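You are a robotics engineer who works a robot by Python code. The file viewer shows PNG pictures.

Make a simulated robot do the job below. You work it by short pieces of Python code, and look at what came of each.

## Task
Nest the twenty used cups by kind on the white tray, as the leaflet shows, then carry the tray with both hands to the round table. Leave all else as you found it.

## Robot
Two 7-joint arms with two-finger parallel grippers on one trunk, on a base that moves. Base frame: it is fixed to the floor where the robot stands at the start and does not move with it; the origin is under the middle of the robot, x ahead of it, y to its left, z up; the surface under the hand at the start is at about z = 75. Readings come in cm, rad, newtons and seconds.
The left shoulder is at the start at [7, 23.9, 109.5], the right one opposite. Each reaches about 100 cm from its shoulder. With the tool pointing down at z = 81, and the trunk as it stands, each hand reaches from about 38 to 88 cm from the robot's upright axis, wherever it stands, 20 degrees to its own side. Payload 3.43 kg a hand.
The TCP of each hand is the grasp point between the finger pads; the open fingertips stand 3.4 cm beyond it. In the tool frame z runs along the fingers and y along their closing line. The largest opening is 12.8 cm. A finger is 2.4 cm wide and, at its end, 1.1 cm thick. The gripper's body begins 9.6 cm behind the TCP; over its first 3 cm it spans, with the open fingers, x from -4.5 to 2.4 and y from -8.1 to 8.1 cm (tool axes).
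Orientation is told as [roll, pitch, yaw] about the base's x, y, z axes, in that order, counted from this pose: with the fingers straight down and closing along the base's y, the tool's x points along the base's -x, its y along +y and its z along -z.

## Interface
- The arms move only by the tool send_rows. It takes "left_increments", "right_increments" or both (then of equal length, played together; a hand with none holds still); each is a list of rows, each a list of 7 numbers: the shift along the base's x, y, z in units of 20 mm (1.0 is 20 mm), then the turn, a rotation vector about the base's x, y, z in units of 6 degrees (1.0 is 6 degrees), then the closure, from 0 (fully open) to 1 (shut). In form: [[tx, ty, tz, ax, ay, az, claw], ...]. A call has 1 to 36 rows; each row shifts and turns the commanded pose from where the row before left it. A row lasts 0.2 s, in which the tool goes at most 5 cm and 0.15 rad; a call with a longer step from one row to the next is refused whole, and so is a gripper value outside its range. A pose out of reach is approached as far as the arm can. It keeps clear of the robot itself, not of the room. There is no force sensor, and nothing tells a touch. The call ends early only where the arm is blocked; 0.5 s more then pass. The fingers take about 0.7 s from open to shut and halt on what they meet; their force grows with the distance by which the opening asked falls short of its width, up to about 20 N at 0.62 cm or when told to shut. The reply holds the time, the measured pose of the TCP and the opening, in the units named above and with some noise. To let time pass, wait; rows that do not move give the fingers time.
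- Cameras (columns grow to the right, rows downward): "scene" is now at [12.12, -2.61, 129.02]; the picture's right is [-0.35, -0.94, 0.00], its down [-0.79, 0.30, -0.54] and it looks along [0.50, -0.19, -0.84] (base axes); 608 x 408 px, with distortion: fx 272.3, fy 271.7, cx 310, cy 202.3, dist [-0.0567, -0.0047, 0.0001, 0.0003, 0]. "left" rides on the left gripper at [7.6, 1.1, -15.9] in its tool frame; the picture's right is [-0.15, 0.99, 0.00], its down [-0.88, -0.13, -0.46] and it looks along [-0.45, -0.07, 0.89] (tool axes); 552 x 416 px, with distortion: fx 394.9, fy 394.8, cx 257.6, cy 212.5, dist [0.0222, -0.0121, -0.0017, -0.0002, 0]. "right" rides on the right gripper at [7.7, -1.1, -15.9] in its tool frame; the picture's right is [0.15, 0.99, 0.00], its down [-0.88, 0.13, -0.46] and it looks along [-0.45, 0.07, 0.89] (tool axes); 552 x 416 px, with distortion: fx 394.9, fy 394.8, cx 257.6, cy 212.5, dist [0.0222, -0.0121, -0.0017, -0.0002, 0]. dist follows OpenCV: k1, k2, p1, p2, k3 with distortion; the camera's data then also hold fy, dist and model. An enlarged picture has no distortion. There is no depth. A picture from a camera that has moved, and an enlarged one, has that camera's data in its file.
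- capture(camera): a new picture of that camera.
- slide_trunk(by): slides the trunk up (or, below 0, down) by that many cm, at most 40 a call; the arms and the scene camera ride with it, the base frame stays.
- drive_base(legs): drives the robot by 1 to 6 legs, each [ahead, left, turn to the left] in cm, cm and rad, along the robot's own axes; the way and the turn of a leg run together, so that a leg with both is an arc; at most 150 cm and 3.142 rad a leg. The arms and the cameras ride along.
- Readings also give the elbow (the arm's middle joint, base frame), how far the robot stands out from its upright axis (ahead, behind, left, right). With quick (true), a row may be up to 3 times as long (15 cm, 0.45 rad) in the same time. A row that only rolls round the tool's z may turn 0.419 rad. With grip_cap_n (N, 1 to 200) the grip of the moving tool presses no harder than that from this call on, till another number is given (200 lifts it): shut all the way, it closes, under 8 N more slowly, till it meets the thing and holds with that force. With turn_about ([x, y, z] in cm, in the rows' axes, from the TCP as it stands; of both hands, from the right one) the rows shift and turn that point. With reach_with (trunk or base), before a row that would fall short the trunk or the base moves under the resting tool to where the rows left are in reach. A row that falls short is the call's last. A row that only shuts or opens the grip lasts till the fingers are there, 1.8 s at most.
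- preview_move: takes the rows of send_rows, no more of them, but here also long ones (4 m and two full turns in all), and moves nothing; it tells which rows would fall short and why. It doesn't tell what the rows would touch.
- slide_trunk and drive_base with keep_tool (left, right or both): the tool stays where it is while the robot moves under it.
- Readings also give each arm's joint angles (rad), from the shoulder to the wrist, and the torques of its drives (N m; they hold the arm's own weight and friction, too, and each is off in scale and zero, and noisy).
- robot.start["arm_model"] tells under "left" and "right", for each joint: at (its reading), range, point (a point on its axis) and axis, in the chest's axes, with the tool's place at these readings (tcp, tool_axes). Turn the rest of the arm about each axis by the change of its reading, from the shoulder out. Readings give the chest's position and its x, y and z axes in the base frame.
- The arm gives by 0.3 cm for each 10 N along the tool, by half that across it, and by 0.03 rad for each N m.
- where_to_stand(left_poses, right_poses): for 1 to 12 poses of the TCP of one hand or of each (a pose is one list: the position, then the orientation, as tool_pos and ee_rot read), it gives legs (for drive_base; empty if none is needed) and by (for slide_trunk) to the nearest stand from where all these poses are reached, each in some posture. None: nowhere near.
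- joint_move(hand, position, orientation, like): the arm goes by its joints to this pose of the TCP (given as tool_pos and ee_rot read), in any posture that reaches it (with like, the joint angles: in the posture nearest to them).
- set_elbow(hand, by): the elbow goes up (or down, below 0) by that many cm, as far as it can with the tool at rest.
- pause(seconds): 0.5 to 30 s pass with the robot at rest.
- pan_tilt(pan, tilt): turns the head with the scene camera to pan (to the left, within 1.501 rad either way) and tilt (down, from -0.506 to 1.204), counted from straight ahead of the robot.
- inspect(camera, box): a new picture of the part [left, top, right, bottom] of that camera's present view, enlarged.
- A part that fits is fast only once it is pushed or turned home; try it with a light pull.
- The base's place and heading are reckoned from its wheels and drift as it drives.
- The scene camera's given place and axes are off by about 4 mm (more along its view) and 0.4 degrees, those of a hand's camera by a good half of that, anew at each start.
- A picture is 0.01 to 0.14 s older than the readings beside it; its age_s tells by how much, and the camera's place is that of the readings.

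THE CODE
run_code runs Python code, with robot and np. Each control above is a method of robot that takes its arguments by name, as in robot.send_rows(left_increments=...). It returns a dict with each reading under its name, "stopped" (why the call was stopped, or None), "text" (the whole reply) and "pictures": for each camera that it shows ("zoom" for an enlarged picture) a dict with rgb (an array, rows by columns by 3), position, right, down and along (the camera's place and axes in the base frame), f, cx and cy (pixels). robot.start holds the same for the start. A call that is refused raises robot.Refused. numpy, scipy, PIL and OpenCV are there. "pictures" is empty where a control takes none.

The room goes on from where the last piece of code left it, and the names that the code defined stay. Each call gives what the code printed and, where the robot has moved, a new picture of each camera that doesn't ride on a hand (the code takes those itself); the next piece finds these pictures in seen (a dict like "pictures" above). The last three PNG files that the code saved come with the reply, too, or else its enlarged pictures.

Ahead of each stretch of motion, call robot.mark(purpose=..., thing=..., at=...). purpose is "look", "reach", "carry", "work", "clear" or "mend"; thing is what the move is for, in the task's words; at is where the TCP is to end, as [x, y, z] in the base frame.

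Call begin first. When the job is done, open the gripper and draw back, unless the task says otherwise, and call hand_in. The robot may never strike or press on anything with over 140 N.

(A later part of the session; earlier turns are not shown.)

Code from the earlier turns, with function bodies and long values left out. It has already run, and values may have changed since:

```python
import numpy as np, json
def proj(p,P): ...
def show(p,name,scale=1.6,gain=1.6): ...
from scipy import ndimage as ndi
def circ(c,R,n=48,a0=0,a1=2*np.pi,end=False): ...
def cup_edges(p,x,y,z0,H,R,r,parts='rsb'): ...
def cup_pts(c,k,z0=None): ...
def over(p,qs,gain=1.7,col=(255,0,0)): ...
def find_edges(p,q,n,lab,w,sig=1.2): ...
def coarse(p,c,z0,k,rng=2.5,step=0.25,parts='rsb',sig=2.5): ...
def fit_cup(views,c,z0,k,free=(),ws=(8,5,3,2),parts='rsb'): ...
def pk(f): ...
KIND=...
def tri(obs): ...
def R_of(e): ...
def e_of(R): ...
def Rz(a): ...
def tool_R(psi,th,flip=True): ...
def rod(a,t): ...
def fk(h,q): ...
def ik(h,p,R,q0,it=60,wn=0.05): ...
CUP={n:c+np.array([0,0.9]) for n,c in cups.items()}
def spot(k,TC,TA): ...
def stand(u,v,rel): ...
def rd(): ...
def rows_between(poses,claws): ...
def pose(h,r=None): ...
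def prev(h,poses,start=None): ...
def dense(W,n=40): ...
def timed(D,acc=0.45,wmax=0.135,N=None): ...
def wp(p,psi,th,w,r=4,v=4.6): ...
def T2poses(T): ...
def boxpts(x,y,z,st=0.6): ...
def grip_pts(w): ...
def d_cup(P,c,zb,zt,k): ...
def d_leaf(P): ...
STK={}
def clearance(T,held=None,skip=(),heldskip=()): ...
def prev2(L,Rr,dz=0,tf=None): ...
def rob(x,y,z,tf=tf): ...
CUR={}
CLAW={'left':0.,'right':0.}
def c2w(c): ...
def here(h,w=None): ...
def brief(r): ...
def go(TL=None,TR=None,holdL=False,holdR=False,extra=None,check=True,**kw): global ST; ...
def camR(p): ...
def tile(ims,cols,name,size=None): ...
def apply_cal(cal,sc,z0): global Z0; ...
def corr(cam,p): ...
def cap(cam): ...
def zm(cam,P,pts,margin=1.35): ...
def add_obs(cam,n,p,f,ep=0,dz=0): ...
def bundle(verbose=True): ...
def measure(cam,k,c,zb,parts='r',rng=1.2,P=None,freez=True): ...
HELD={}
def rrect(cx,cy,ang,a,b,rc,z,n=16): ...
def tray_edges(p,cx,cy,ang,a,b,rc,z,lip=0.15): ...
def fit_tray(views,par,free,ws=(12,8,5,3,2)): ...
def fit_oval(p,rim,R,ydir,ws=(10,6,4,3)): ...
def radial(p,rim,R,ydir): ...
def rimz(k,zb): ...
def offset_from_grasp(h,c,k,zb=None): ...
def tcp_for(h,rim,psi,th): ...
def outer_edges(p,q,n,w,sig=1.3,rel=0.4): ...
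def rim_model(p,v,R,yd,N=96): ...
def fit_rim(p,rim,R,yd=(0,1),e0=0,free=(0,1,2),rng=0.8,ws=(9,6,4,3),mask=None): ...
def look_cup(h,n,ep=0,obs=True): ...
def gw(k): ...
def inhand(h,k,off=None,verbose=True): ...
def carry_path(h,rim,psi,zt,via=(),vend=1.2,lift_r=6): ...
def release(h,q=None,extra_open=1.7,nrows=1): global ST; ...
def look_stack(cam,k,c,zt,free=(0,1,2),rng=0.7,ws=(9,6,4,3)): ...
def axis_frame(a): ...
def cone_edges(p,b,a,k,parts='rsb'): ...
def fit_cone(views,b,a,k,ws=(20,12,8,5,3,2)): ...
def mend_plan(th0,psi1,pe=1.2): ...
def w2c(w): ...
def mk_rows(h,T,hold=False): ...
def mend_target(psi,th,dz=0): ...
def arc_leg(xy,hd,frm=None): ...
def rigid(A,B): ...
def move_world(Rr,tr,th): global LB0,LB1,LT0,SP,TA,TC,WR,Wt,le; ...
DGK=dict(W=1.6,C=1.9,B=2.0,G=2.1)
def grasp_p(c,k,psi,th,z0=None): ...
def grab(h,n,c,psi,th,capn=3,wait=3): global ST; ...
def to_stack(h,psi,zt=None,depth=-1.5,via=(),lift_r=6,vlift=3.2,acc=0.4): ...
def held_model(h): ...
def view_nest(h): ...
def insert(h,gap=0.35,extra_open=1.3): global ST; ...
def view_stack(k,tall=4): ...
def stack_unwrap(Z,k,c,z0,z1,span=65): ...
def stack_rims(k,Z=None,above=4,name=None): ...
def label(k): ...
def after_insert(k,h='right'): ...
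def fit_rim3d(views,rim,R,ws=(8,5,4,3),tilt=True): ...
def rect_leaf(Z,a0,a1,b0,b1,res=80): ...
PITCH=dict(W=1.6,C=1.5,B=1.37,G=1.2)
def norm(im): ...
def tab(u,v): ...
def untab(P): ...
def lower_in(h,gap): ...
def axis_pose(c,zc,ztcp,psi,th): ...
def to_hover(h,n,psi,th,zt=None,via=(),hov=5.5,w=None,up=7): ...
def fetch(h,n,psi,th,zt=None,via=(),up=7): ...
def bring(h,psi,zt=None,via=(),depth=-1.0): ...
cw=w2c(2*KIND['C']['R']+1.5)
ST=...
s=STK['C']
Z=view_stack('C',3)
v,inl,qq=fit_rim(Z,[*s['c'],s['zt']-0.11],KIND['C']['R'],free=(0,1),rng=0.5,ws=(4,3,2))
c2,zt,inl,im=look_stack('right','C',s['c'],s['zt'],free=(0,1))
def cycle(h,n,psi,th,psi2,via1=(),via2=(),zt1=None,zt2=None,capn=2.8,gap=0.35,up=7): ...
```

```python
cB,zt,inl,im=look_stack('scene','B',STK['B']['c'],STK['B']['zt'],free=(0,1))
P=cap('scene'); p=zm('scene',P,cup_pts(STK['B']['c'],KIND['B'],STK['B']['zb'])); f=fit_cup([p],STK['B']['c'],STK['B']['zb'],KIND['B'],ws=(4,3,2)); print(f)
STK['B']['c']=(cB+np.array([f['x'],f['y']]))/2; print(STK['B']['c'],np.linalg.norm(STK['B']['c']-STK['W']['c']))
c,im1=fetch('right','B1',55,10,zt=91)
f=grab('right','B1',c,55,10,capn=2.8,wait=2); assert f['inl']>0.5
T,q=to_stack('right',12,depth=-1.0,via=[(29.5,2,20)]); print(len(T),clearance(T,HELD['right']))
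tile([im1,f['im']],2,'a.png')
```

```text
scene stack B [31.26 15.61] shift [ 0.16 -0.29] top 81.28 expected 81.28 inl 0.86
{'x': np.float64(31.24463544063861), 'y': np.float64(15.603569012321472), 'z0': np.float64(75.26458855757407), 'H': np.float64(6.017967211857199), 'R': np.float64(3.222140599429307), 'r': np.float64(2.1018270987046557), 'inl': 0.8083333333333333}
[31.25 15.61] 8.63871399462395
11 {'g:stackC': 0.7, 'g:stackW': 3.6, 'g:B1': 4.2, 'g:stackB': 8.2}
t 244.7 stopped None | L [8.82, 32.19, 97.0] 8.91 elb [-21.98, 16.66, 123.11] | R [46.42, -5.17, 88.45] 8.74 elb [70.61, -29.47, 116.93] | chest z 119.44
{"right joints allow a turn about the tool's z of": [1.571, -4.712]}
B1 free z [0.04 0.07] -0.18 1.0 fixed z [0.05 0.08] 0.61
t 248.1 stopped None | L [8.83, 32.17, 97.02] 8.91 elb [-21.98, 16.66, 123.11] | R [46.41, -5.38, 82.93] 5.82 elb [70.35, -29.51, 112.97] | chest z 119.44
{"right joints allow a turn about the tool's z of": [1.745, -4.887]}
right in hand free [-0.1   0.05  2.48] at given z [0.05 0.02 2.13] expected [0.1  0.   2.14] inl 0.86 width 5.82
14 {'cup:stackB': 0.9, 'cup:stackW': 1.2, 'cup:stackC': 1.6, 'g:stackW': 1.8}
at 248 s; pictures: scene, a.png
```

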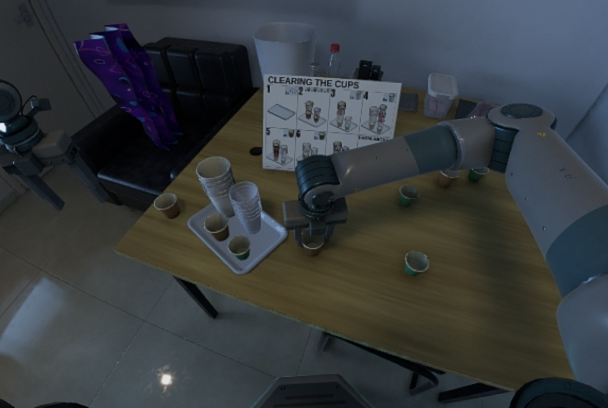

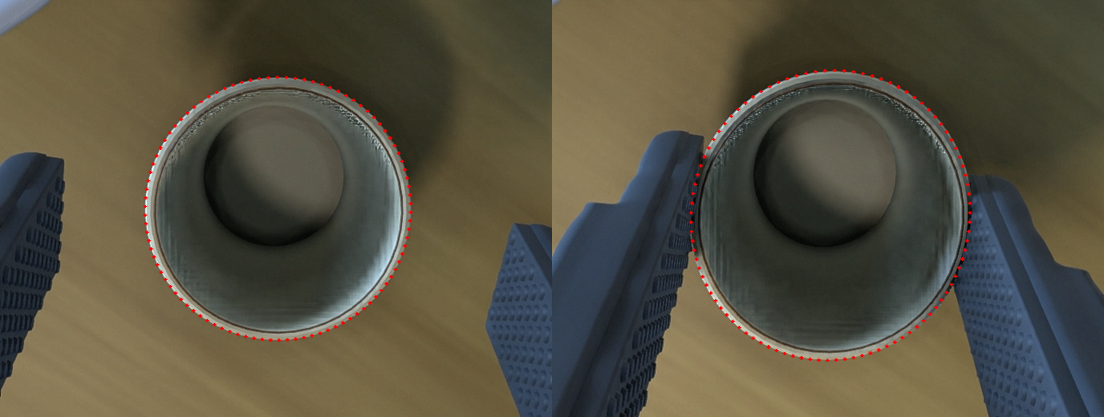

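```python
im,im2,ok=bring('right',12,via=[(26.5,1,20)])
tile([im,im2,np.clip(cap('right')['rgb']*1.5,0,255).astype(np.uint8)],3,'a.png',(552,416)); print(ok)
```

```text
14 {'cup:stackB': 0.9, 'cup:stackW': 1.2, 'g:stackW': 1.8, 'cup:stackC': 2.1}
  off right [0.3  0.05 0.21] 0.004
t 251.3 stopped None | L [8.83, 32.16, 97.04] 8.91 elb [-21.74, 16.79, 123.04] | R [31.09, 15.56, 90.49] 5.71 elb [48.44, -11.99, 116.81] | chest z 119.64
{"right joints allow a turn about the tool's z of": [0.873, -5.061]}
right in hand free [0.5  0.12 1.78] at given z [0.33 0.15 2.18] expected [0.1  0.   2.14] inl 0.59 width 5.71
True
at 251 s; pictures: scene, a.png
```

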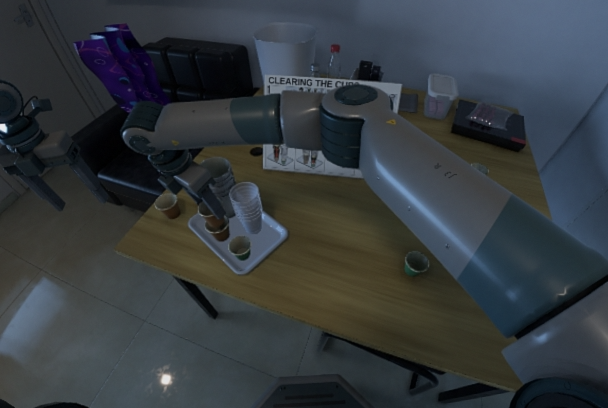

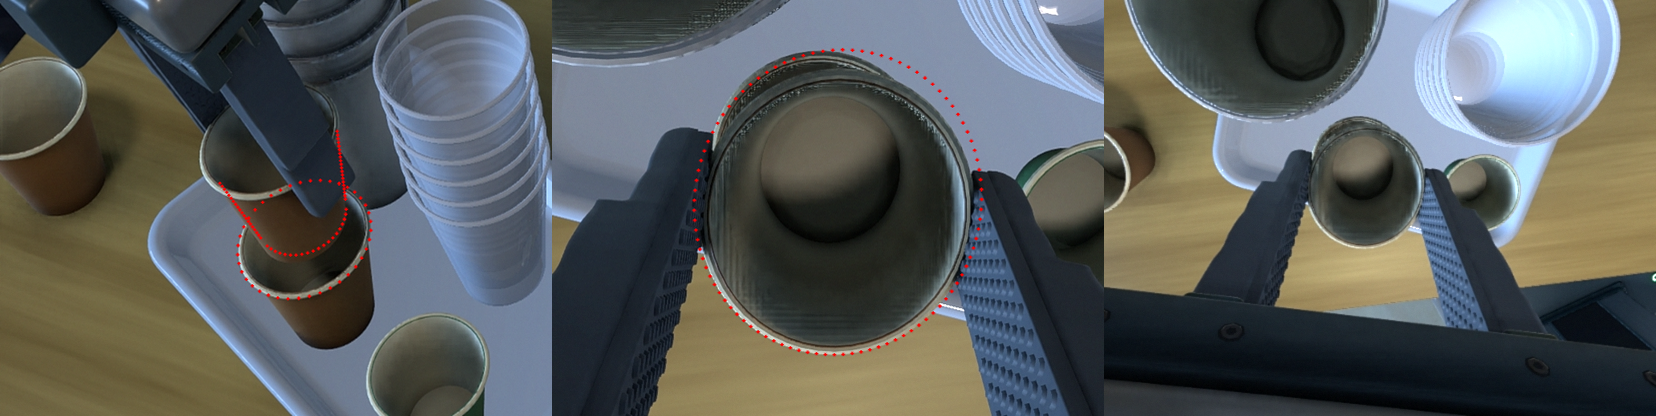

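```python
insert('right',gap=0.3,extra_open=1.4); im0,cs,inl=after_insert('B')
tile([im0,np.clip(cap('right')['rgb']*1.5,0,255).astype(np.uint8)],2,'a.png',(912,615))
```

```text
t 253.0 stopped None | L [8.82, 32.17, 97.02] 8.91 elb [-21.83, 16.82, 123.21] | R [30.59, 15.63, 84.92] 7.81 elb [47.49, -11.76, 113.41] | chest z 119.64
{"right joints allow a turn about the tool's z of": [0.873, -5.061]}
  err [-0.2   0.12 -0.22] held rim was 1.88 above
B rim tops [(np.float64(80.95), 1.0), (np.float64(82.45), 0.98)]
   expected [81.28 82.56]
   top rim by scene camera, shift [-0.24 -0.32] 0.45
at 253 s; pictures: scene, a.png
```

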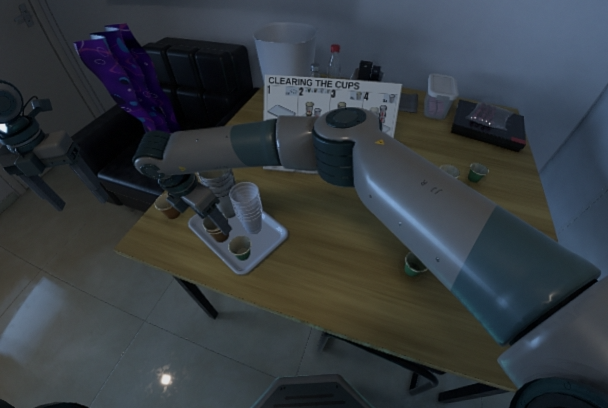

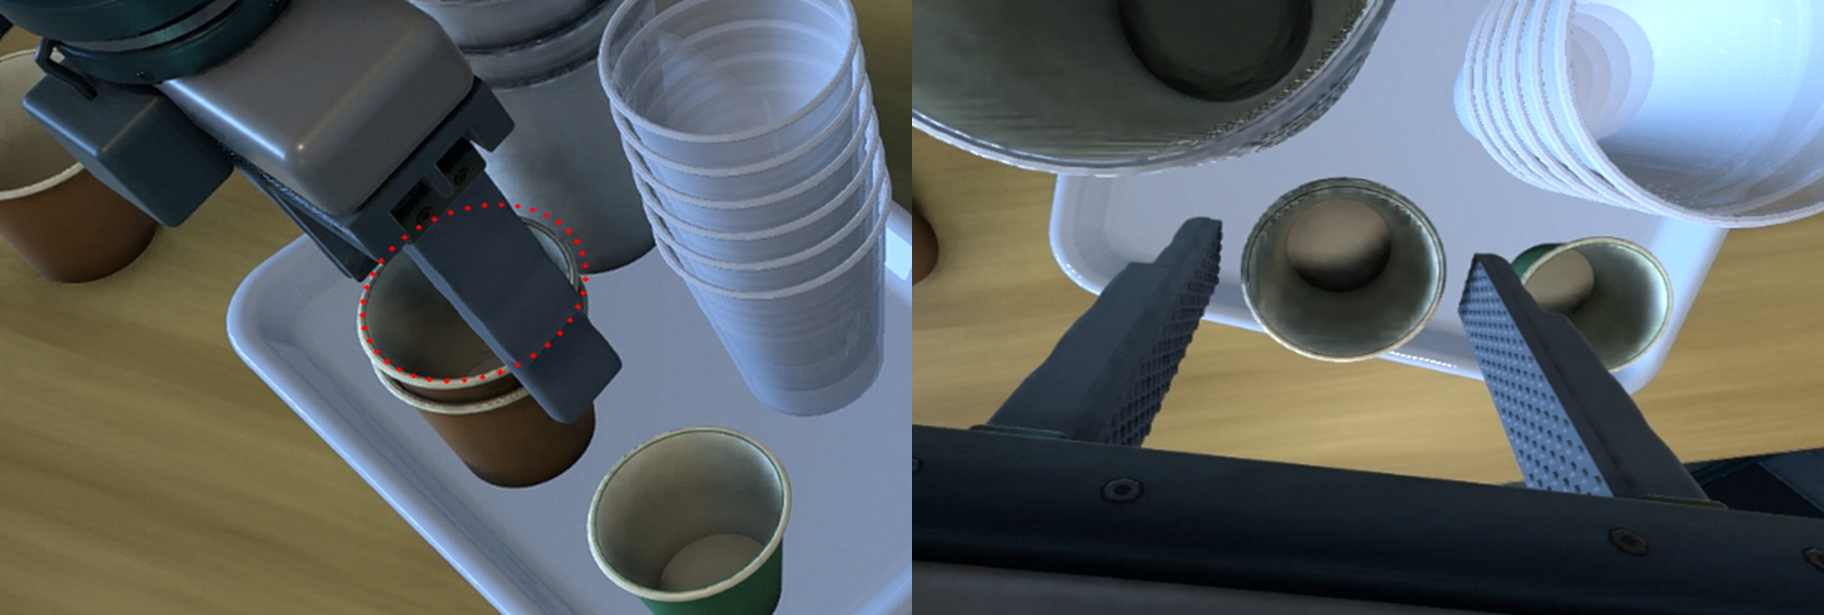

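```python
def stack_edges(k,Z=None,above=2.5,c=None):
    from scipy.signal import find_peaks
    s=STK[k]; Z=Z or view_stack(k,above); z,U=stack_unwrap(Z,k,s['c'] if c is None else c,s['zb']+KIND[k]['H']-1,s['zt']+above)
    out=[]
    for sl in (slice(30,55),slice(53,78),slice(76,101)):
        g=np.sqrt(U[:,sl].mean((1,2))); d=-ndi.gaussian_filter1d(g,2.5,order=1)
        pk_,_=find_peaks(d,height=d.max()*0.35,distance=30); out.append(np.round(z[pk_[::-1]],2))
    print(k,'bead lower edges',[o.tolist() for o in out],'steps',[np.diff(o).round(2).tolist() for o in out]); return out
def relocate(k):
    s=STK[k]; P=cap('scene'); p=zm('scene',P,np.vstack([cup_pts(s['c'],KIND[k],s['zb']),circ([*s['c'],s['zt']],KIND[k]['R'])]),1.3)
    c1,_=coarse(p,s['c'],s['zb'],KIND[k],0.6,.05,parts='sb',sig=1.5); f=fit_cup([p],c1,s['zb'],KIND[k],ws=(4,3,2),parts='sb'); c=np.array([f['x'],f['y']])
    print(k,'base at',c,'shift',c-s['c'],round(f['inl'],2)); return c,f['inl'],p
c,im1=fetch('right','B4',30,12,zt=95,up=12)
cb,inl,p=relocate('B')
if inl>0.6: STK['B']['c']=cb
stack_edges('B',p); cw_,inl,pw=relocate('W'); stack_edges('W',pw)
tile([im1,over(p,np.vstack([cup_edges(p,*cb,STK['B']['zb'],**KIND['B'],parts='sb')[0],proj(p,circ([*cb,STK['B']['zt']-0.11],KIND['B']['R']))]))],2,'a.png',(828,600))
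```

```text
23 {'g:stackW': 0.3, 'g:stackB': 0.5, 'g:stackG': 1.8, 'g:stackC': 2.4}
Traceback (most recent call last):
  File "code86", line 14, in <module>
    c,im1=fetch('right','B4',30,12,zt=95,up=12)
          ~~~~~^^^^^^^^^^^^^^^^^^^^^^^^^^^^^^^^
  File "code71", line 10, in fetch
    k=n[0]; T=to_hover(h,n,psi,th,zt,via,up=up); cl=clearance(T); cl2=clearance(T[4:]); print(len(T),cl); assert min(cl.values())>0.25 and min(cl2.values())>0.8,cl2
                                                                                                                 ^^^^^^^^^^^^^^^^^^^^^^^^^^^^^^^^^^^^^^^^^^^^^^^
AssertionError: {'g:stackW': 0.3, 'g:stackC': 2.8, 'g:B4': 4.1, 'g:G4': 6.6}
at 253 s; pictures: none, as the robot has not moved
```

```python
def fetch_via(h,n,psi,th,W,hov=5.5):
    k=n[0]; g=grasp_p(CUP[n],k,psi,th); hv=g+[0,0,hov]; w=2*KIND[k]['R']+2.4
    T=timed(dense([here(h)]+W+[wp(hv+[0,0,3],psi,th,w,r=6),wp(hv,psi,th,w)])); cl=clearance(T); cl2=clearance(T[4:]); print(len(T),cl,cl2); assert min(cl.values())>0.25 and min(cl2.values())>1.0
    robot.mark(purpose='reach',thing=label(k),at=[round(float(x),1) for x in g])
    go(**{'TL' if h=='left' else 'TR':T})
    c,inl,im=look_cup(h,n,ep=1); assert inl>0.6 and np.linalg.norm(c-CUP[n])<0.9
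    return c,im
def leaveB_right():
    p0=pose('right')[0]; a=CUR['right']; w=c2w(CLAW['right'])
    return [wp(p0+[0,0,3],*a,w,r=.8),wp(p0+[-0.5,0,7],*a,w,r=3),wp([29,-1,p0[2]+7.5],a[0]+5,a[1],w,r=9)]
c,im1=fetch_via('right','B4',30,12,leaveB_right())
cb,inl,p=relocate('B')
if inl>0.6: STK['B']['c']=cb
stack_edges('B',p); cw_,inl,pw=relocate('W'); stack_edges('W',pw)
tile([im1,over(p,np.vstack([cup_edges(p,*cb,STK['B']['zb'],**KIND['B'],parts='sb')[0],proj(p,circ([*cb,STK['B']['zt']-0.11],KIND['B']['R']))]))],2,'a.png',(828,600))
```

```text
23 {'g:stackB': 0.5, 'g:stackG': 1.8, 'g:stackW': 2.2, 'g:stackC': 2.4} {'g:B4': 4.1, 'g:stackC': 5.4, 'g:stackB': 6.3, 'g:G4': 6.6}
t 258.7 stopped None | L [8.87, 32.12, 97.06] 8.91 elb [-21.76, 17.06, 123.39] | R [95.18, -17.22, 88.56] 8.79 elb [77.32, -50.77, 117.32] | chest z 119.73
{"right joints allow a turn about the tool's z of": [2.269, -3.665]}
B4 free z [ 0.02 -0.08] -0.23 1.0 fixed z [ 0.02 -0.08] 0.49
B base at [30.95 15.5 ] shift [-0.3 -0.1] 0.98
B bead lower edges [[80.98, 82.26], [80.98, 82.26], [80.98, 82.24]] steps [[1.28], [1.28], [1.26]]
W base at [37.39 21.55] shift [-0.11 -0.02] 0.54
W bead lower edges [[86.17, 87.67, 88.27, 89.89, 91.41, 92.95], [86.19, 87.71, 89.91, 91.43, 92.99], [86.21, 87.73, 88.35, 89.95, 91.45, 93.01]] steps [[1.5, 0.6, 1.62, 1.52, 1.54], [1.52, 2.2, 1.52, 1.56], [1.52, 0.62, 1.6, 1.5, 1.56]]
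at 259 s; pictures: scene, a.png
```

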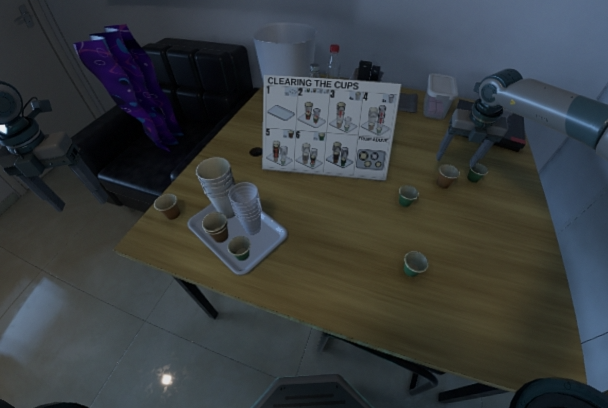

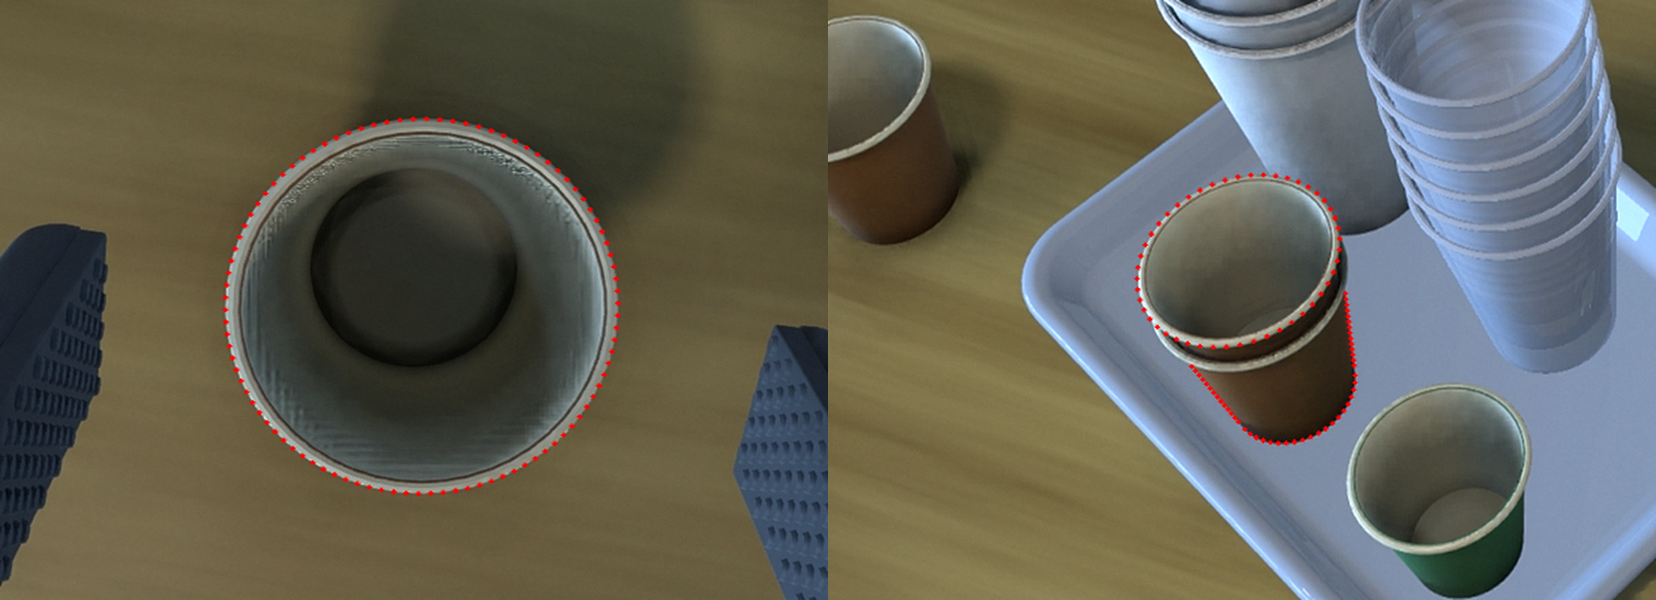

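```python
PLAN={}
_go=go
def go(TL=None,TR=None,**kw):
    r=_go(TL,TR,**kw)
    for h,T in (('left',TL),('right',TR)):
        if T is not None: PLAN[h]=T[-1][:3].copy()
    return r
def insert(h,gap=0.35,extra_open=1.3):
    global ST
    k=HELD[h][0]; s=STK[k]; psi,th=CUR[h]; R=tool_R(psi,th); low=3.4*np.cos(np.radians(th))+1.2*abs(np.sin(np.radians(th)))
    q=np.array([*s['c'],0])-R@HELD[h][1]; q[2]=s['zt']+gap+low; p0=pose(h)[0]; w=c2w(CLAW[h]); q0=q.copy()
    q=q+0.5*np.clip(p0-PLAN[h],-.4,.4)
    W=[here(h)]
    if p0[2]-q[2]>5: W+=[wp([*q[:2],p0[2]-2.5],psi,th,w,r=1.5,v=3),wp(q+[0,0,2],psi,th,w,r=1,v=3)]
    T=timed(dense(W+[wp(q,psi,th,w,v=1.2)]))
    cl=clearance(T,HELD[h],skip=('stack'+k,)); assert min(cl.values())>0.4,cl
    rows=mk_rows(h,T); cw=w2c(2*KIND[k]['R']+extra_open); rows+=[[0,0,0,0,0,0,CLAW[h]],[0,0,0,0,0,0,cw],[0,0,0,0,0,0,cw]]
    t=robot.preview_move(**{h+'_increments':rows})['text']; assert 'every row' in t,t
    ST=robot.send_rows(**{h+'_increments':rows}); CLAW[h]=cw; brief(ST); assert not ST['stopped']
    print('  err',pose(h)[0]-q0,'held rim was',round((q0+R@HELD[h][1])[2]+0.11-s['zt'],2),'above'); HELD.pop(h)
f=grab('right','B4',c,30,12,capn=2.8,wait=2); assert f['inl']>0.5
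im,im2,ok=bring('right',12,via=[(27,-1,18)]); assert ok
insert('right',gap=0.3,extra_open=1.4); im0,cs,inl=after_insert('B'); stack_edges('B')
tile([f['im'],im,im0],3,'a.png',(600,420))
```

```text
t 262.7 stopped None | L [8.87, 32.12, 97.06] 8.91 elb [-21.63, 16.74, 123.18] | R [95.4, -17.22, 82.72] 5.64 elb [76.98, -49.45, 114.69] | chest z 119.42
{"right joints allow a turn about the tool's z of": [2.269, -3.665]}
right in hand free [-0.28  0.26  2.21] at given z [-0.15  0.24  1.89] expected [-0.03  0.    1.92] inl 0.7 width 5.64
26 {'cup:stackB': 0.9, 'cup:stackW': 1.5, 'g:stackW': 1.9, 'g:stackC': 2.4}
t 268.9 stopped None | L [8.82, 32.17, 97.02] 8.91 elb [-21.56, 16.82, 123.47] | R [30.59, 15.53, 91.44] 5.57 elb [48.3, -11.49, 117.76] | chest z 119.77
{"right joints allow a turn about the tool's z of": [0.873, -5.061]}
right in hand free [ 0.16 -0.14  2.25] at given z [ 0.27 -0.16  1.98] expected [-0.03  0.    1.92] inl 0.55 width 5.57
t 270.3 stopped None | L [8.82, 32.17, 97.02] 8.91 elb [-21.56, 16.82, 123.47] | R [30.69, 15.42, 86.45] 7.87 elb [47.5, -11.51, 114.57] | chest z 119.77
{"right joints allow a turn about the tool's z of": [0.873, -5.061]}
  err [ 0.1  -0.01  0.01] held rim was 2.1 above
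B rim tops [(np.float64(81.19), 1.0), (np.float64(82.47), 0.95), (np.float64(84.03), 0.74)]
   expected [81.28 82.56 83.84]
   top rim by scene camera, shift [ 0.2  -0.01] 0.41
B bead lower edges [[80.98, 82.26, 83.58], [80.98, 82.26, 83.62], [80.98, 82.24]] steps [[1.28, 1.32], [1.28, 1.36], [1.26]]
at 270 s; pictures: scene, a.png
```

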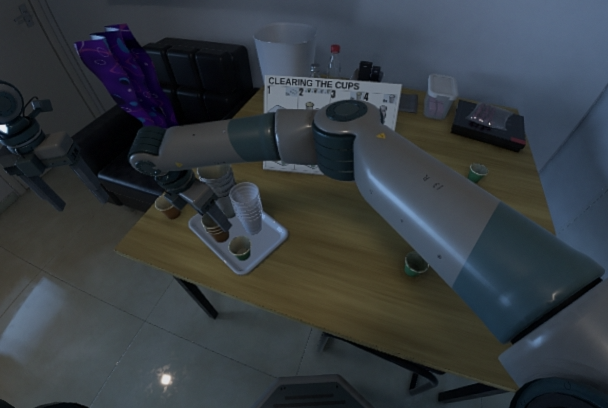

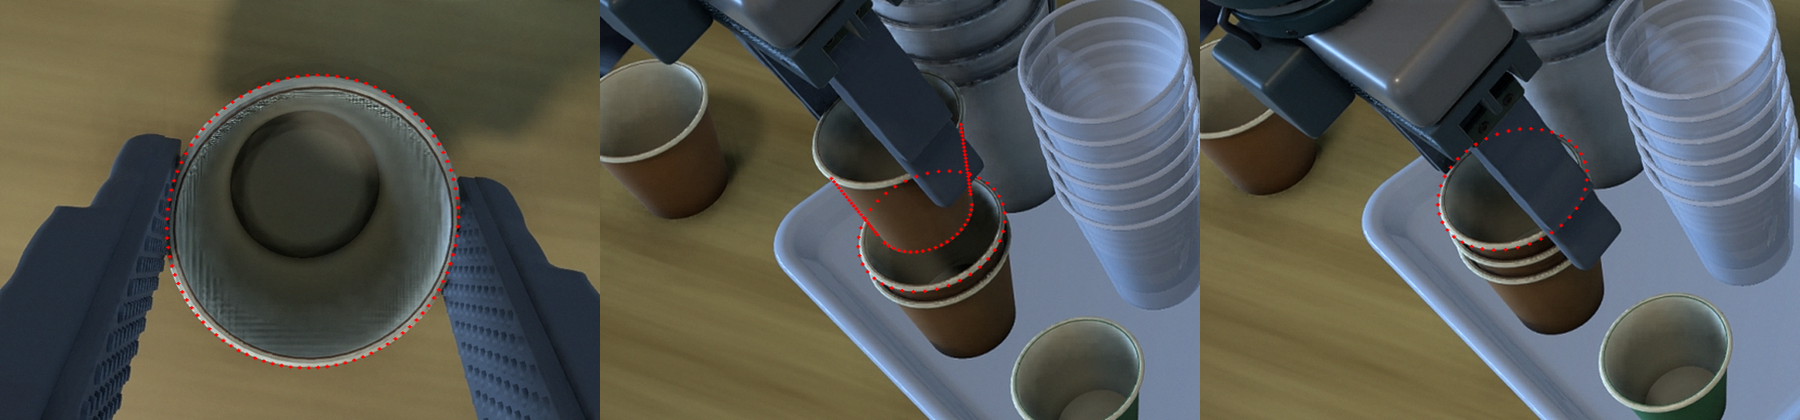

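```python
gR=grasp_p(CUP['G4'],'G',23,22); hvR=gR+[0,0,5.5]; wG=2*KIND['G']['R']+2.4
DR=dense([here('right')]+leaveB_right()+[wp(hvR+[0,0,4],23,22,wG,r=6),wp(hvR,23,22,wG)])
gL=grasp_p(CUP['B3'],'B',35,5); hvL=gL+[0,0,5.5]
DL=dense([here('left'),wp(hvL+[-1,0,4],37,5,8.85,r=4),wp(hvL,35,5,8.85)])
TR=timed(DR); TL=timed(DL,N=13); TL=np.vstack([np.repeat(TL[:1],len(TR)-len(TL),0),TL])
print(len(TR),clearance(TR),clearance(TR[4:]),clearance(TL)); assert min(clearance(TR[4:]).values())>1 and min(clearance(TL).values())>1
robot.mark(purpose='reach',thing='fourth brown cup and far green cup',at=[round(float(x),1) for x in gL])
go(TL,TR)
cL,inl,im1=look_cup('left','B3',ep=1); cR,inl2,im2=look_cup('right','G4',ep=1)
cb,inl,p=relocate('B'); stack_edges('B',p)
if inl>0.6: STK['B']['c']=cb
tile([im1,im2],2,'a.png')
```

```text
26 {'g:stackB': 0.7, 'g:stackW': 2.0, 'g:stackC': 2.2, 'g:stackG': 3.0} {'g:G4': 4.0, 'g:stackC': 5.3, 'g:stackB': 6.4, 'g:stackW': 7.3} {'g:B3': 4.3, 'g:stackW': 6.8, 'g:stackB': 9.8, 'g:table': 10.1}
t 276.6 stopped None | L [24.43, 32.74, 88.46] 8.91 elb [-8.86, 21.51, 120.96] | R [105.18, -23.36, 87.22] 8.2 elb [77.08, -54.06, 117.01] | chest z 119.43
{"left joints allow a turn about the tool's z of": [3.316, -2.443], "right joints allow a turn about the tool's z of": [2.269, -3.665]}
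B3 free z [0.06 0.44] -0.14 0.97 fixed z [0.08 0.45] 0.77
G4 free z [-0.   -0.01] -0.13 1.0 fixed z [0. 0.] 0.95
B base at [30.96 15.5 ] shift [0. 0.] 0.98
B bead lower edges [[80.98, 82.28, 83.56], [81.0, 82.26, 83.56], [80.98, 82.24, 83.54]] steps [[1.3, 1.28], [1.26, 1.3], [1.26, 1.3]]
at 277 s; pictures: scene, a.png
```

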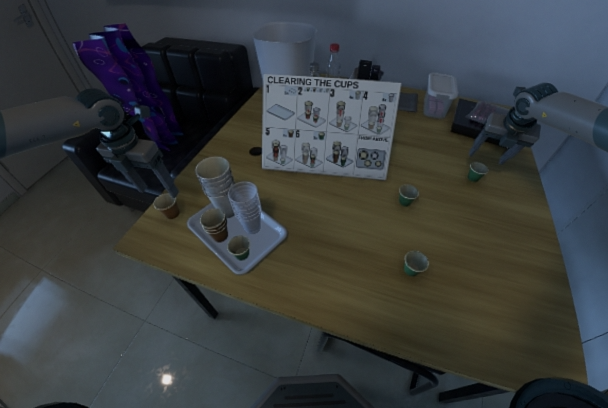

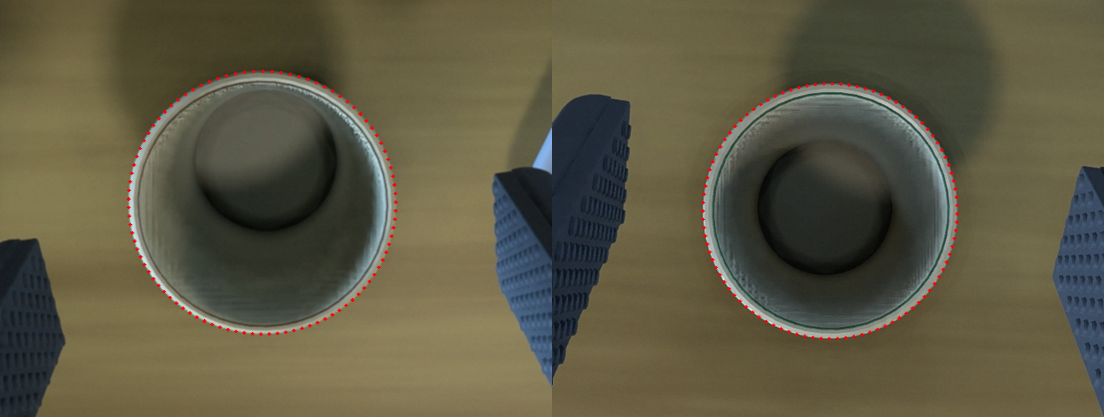

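```python
def cam_fix(h,c):
    # residual sideways error of each hand camera, seen on held cups
    y=tool_R(*CUR[h])[:2,1]; return c+y*(0.14 if h=='left' else -0.04)
def grab2(jobs,capn=2.8,wait=2):
    global ST
    rows={}
    for h,(n,c,psi,th) in jobs.items():
        k=n[0]; CUP[n]=np.array(c); p=grasp_p(c,k,psi,th)+0.5*np.clip(pose(h)[0]-PLAN[h],-.4,.4); w0=c2w(CLAW[h]); w=2*KIND[k]['R']+1.3
        T=timed(dense([here(h),wp(p+[0,0,3],psi,th,w0,r=2,v=2.5),wp(p,psi,th,w,v=1.8)]),N=4)
        cl=clearance(T,skip=(n,)); assert min(cl.values())>0.5,cl
        rows[h]=mk_rows(h,T)
    m=max(len(v) for v in rows.values())
    for h in rows:
        rows[h]+=[[0,0,0,0,0,0,rows[h][-1][6]]]*(m-len(rows[h])); rows[h]+=[[0,0,0,0,0,0,w2c(gw(jobs[h][0][0]))]]*(1+wait)
    kw={h+'_increments':v for h,v in rows.items()}; t=robot.preview_move(**kw)['text']; assert 'every row' in t,t
    ST=robot.send_rows(**kw,grip_cap_n=capn); brief(ST); assert not ST['stopped']; fs=[]
    for h,(n,c,psi,th) in jobs.items():
        CLAW[h]=rows[h][-1][6]; CUR[h]=[psi,th]; HELD[h]=(n[0],offset_from_grasp(h,c,n[0])); del CUP[n]; fs.append(inhand(h,n[0],HELD[h][1])[1])
    return fs
DGK['G']=2.1
fs=grab2({'left':('B3',cam_fix('left',cL),35,5),'right':('G4',cam_fix('right',cR),23,22)}); assert min(f['inl'] for f in fs)>0.5
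LOFF=np.array([-0.15,0.27])
cB=STK['B']['c'].copy(); STK['B']['c']=cB+LOFF
TL,q=to_stack('left',12,depth=-1.0,via=[(24,19,15)]); STK['B']['c']=cB
p0=pose('right')[0]; TR=timed(dense([here('right'),wp(p0+[0,0,3],23,22,5,r=1,v=2),wp(p0+[-1,0,10],23,22,5,r=5),wp([78,-36,97],25,22,5)]),N=len(TL)-1)
cl=clearance(TL,HELD['left']); print(len(TL),len(TR),cl,clearance(TR,HELD['right'])); assert min(cl.values())>0.6
robot.mark(purpose='carry',thing='fourth brown cup',at=[round(float(x),1) for x in q-[0,0,5.3]])
go(TL,TR)
Z,im=view_nest('left'); b0=held_model('left'); b0[:2]-=LOFF
im=over(Z,np.vstack([cone_edges(Z,b0,np.array([0,0,1.]),KIND['B'],'sb')[0],proj(Z,circ([*cB,STK['B']['zt']-0.11],KIND['B']['R'],40))]),1.5)
o,f=inhand('left','B',HELD['left'][1]); o,f2=inhand('right','G',HELD['right'][1])
tile([im,f['im'],f2['im']],3,'a.png',(600,430))
```

```text
t 280.8 stopped None | L [24.47, 33.23, 82.86] 5.58 elb [-7.44, 21.88, 118.5] | R [105.14, -23.3, 81.54] 5.14 elb [77.03, -52.46, 114.53] | chest z 119.56
{"left joints allow a turn about the tool's z of": [3.316, -2.618], "right joints allow a turn about the tool's z of": [2.269, -3.665]}
left in hand free [-0.34 -0.02  2.41] at given z [-0.17  0.    2.01] expected [-0.1   0.    2.02] inl 0.89 width 5.58
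right in hand free [-0.1   0.1   2.26] at given z [-0.01  0.08  2.04] expected [0.02 0.   2.05] inl 0.85 width 5.14
12 13 {'cup:stackB': 0.9, 'cup:stackW': 1.4, 'g:stackW': 2.1, 'g:stackC': 2.6} {'g:table': 3.0, 'g:G2': 16.3, 'cup:G2': 17.7, 'cup:G1': 18.1}
  off left [ 0.21 -0.46  0.15] 0.005
t 283.7 stopped None | L [30.94, 15.3, 92.92] 5.51 elb [-3.57, 21.75, 123.75] | R [78.03, -35.89, 96.93] 5.14 elb [71.66, -73.7, 120.07] | chest z 119.43
{"left joints allow a turn about the tool's z of": [3.491, -2.443], "right joints allow a turn about the tool's z of": [1.571, -4.363]}
left in hand free [ 0.3  -0.15  1.33] at given z [ 0.01 -0.19  2.03] expected [-0.1   0.    2.02] inl 0.52 width 5.51
right in hand free [-0.23  0.09  2.02] at given z [-0.2   0.09  1.96] expected [0.02 0.   2.05] inl 0.79 width 5.14
at 284 s; pictures: scene, a.png
```

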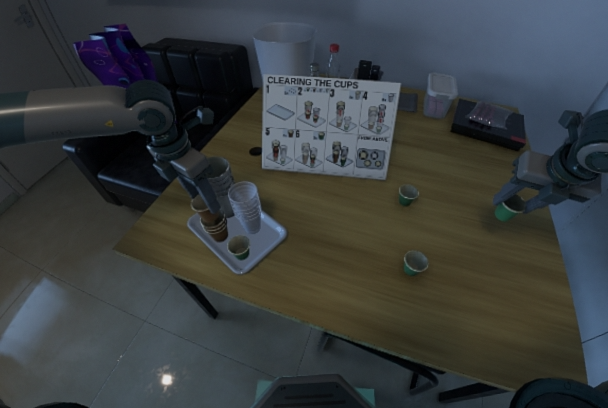

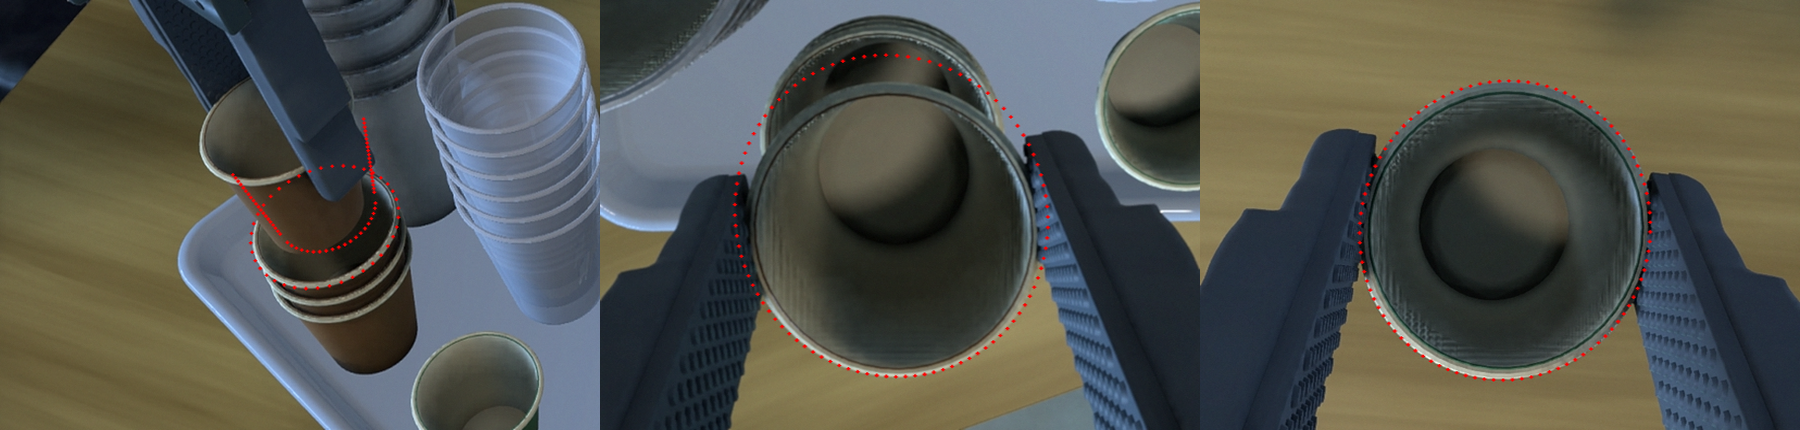

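```python
insert('left',gap=0.3,extra_open=1.4); im0,cs,inl=after_insert('B'); stack_edges('B')
tile([im0,np.clip(cap('left')['rgb']*1.5,0,255).astype(np.uint8)],2,'a.png',(828,580))
```

```text
t 285.2 stopped None | L [30.75, 15.48, 87.74] 7.79 elb [-3.26, 22.15, 121.08] | R [78.02, -35.84, 96.9] 5.18 elb [71.49, -73.84, 120.35] | chest z 119.77
{"left joints allow a turn about the tool's z of": [3.491, -2.443]}
  err [-0.13 -0.01  0.11] held rim was 1.88 above
B rim tops [(np.float64(81.03), 1.0), (np.float64(82.27), 0.99), (np.float64(83.53), 0.89), (np.float64(85.05), 0.76)]
   expected [81.28 82.56 83.84 85.12]
   top rim by scene camera, shift [-0.02 -0.02] 0.39
B bead lower edges [[80.66, 81.92, 83.2, 84.54], [80.78, 82.02, 83.3, 84.66], [80.86]] steps [[1.26, 1.28, 1.34], [1.24, 1.28, 1.36], []]
at 285 s; pictures: scene, a.png
```

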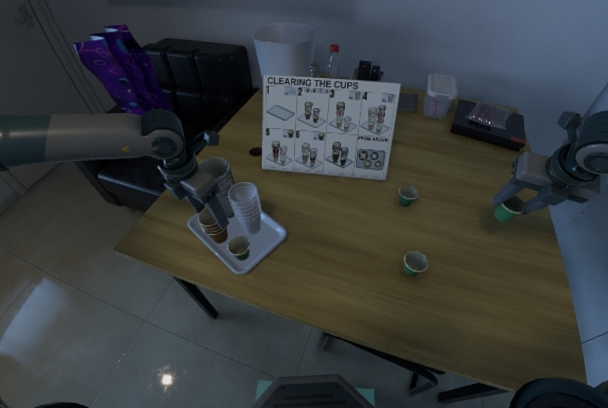

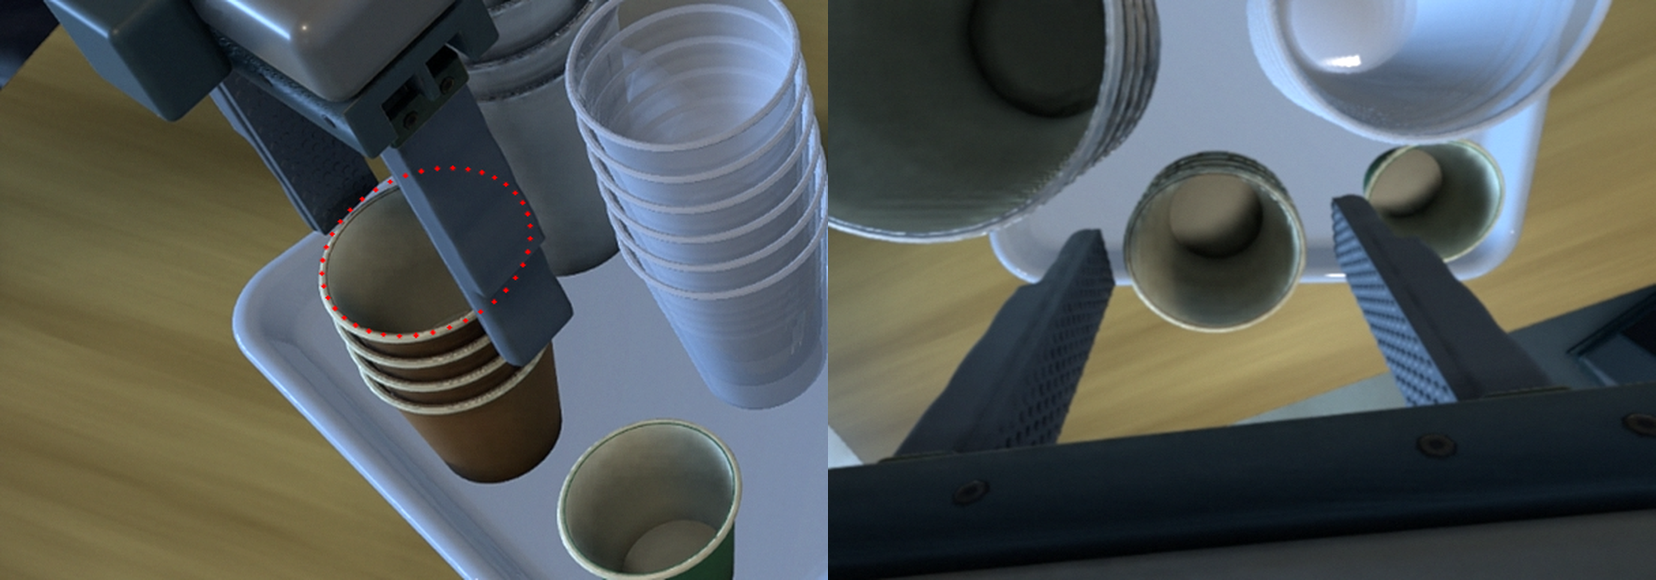

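```python
ZA=corr('scene',robot.inspect(camera='scene',box=[150,260,450,408])['pictures']['zoom']); show(ZA,'a.png',2,2.6)
ZA2=corr('scene',robot.inspect(camera='scene',box=[300,315,540,408])['pictures']['zoom']); show(ZA2,'b.png',2,3.0)
show(cap('right'),'c.png',1.6,1.8)
```

```text
at 285 s; pictures: a.png, b.png, c.png
```

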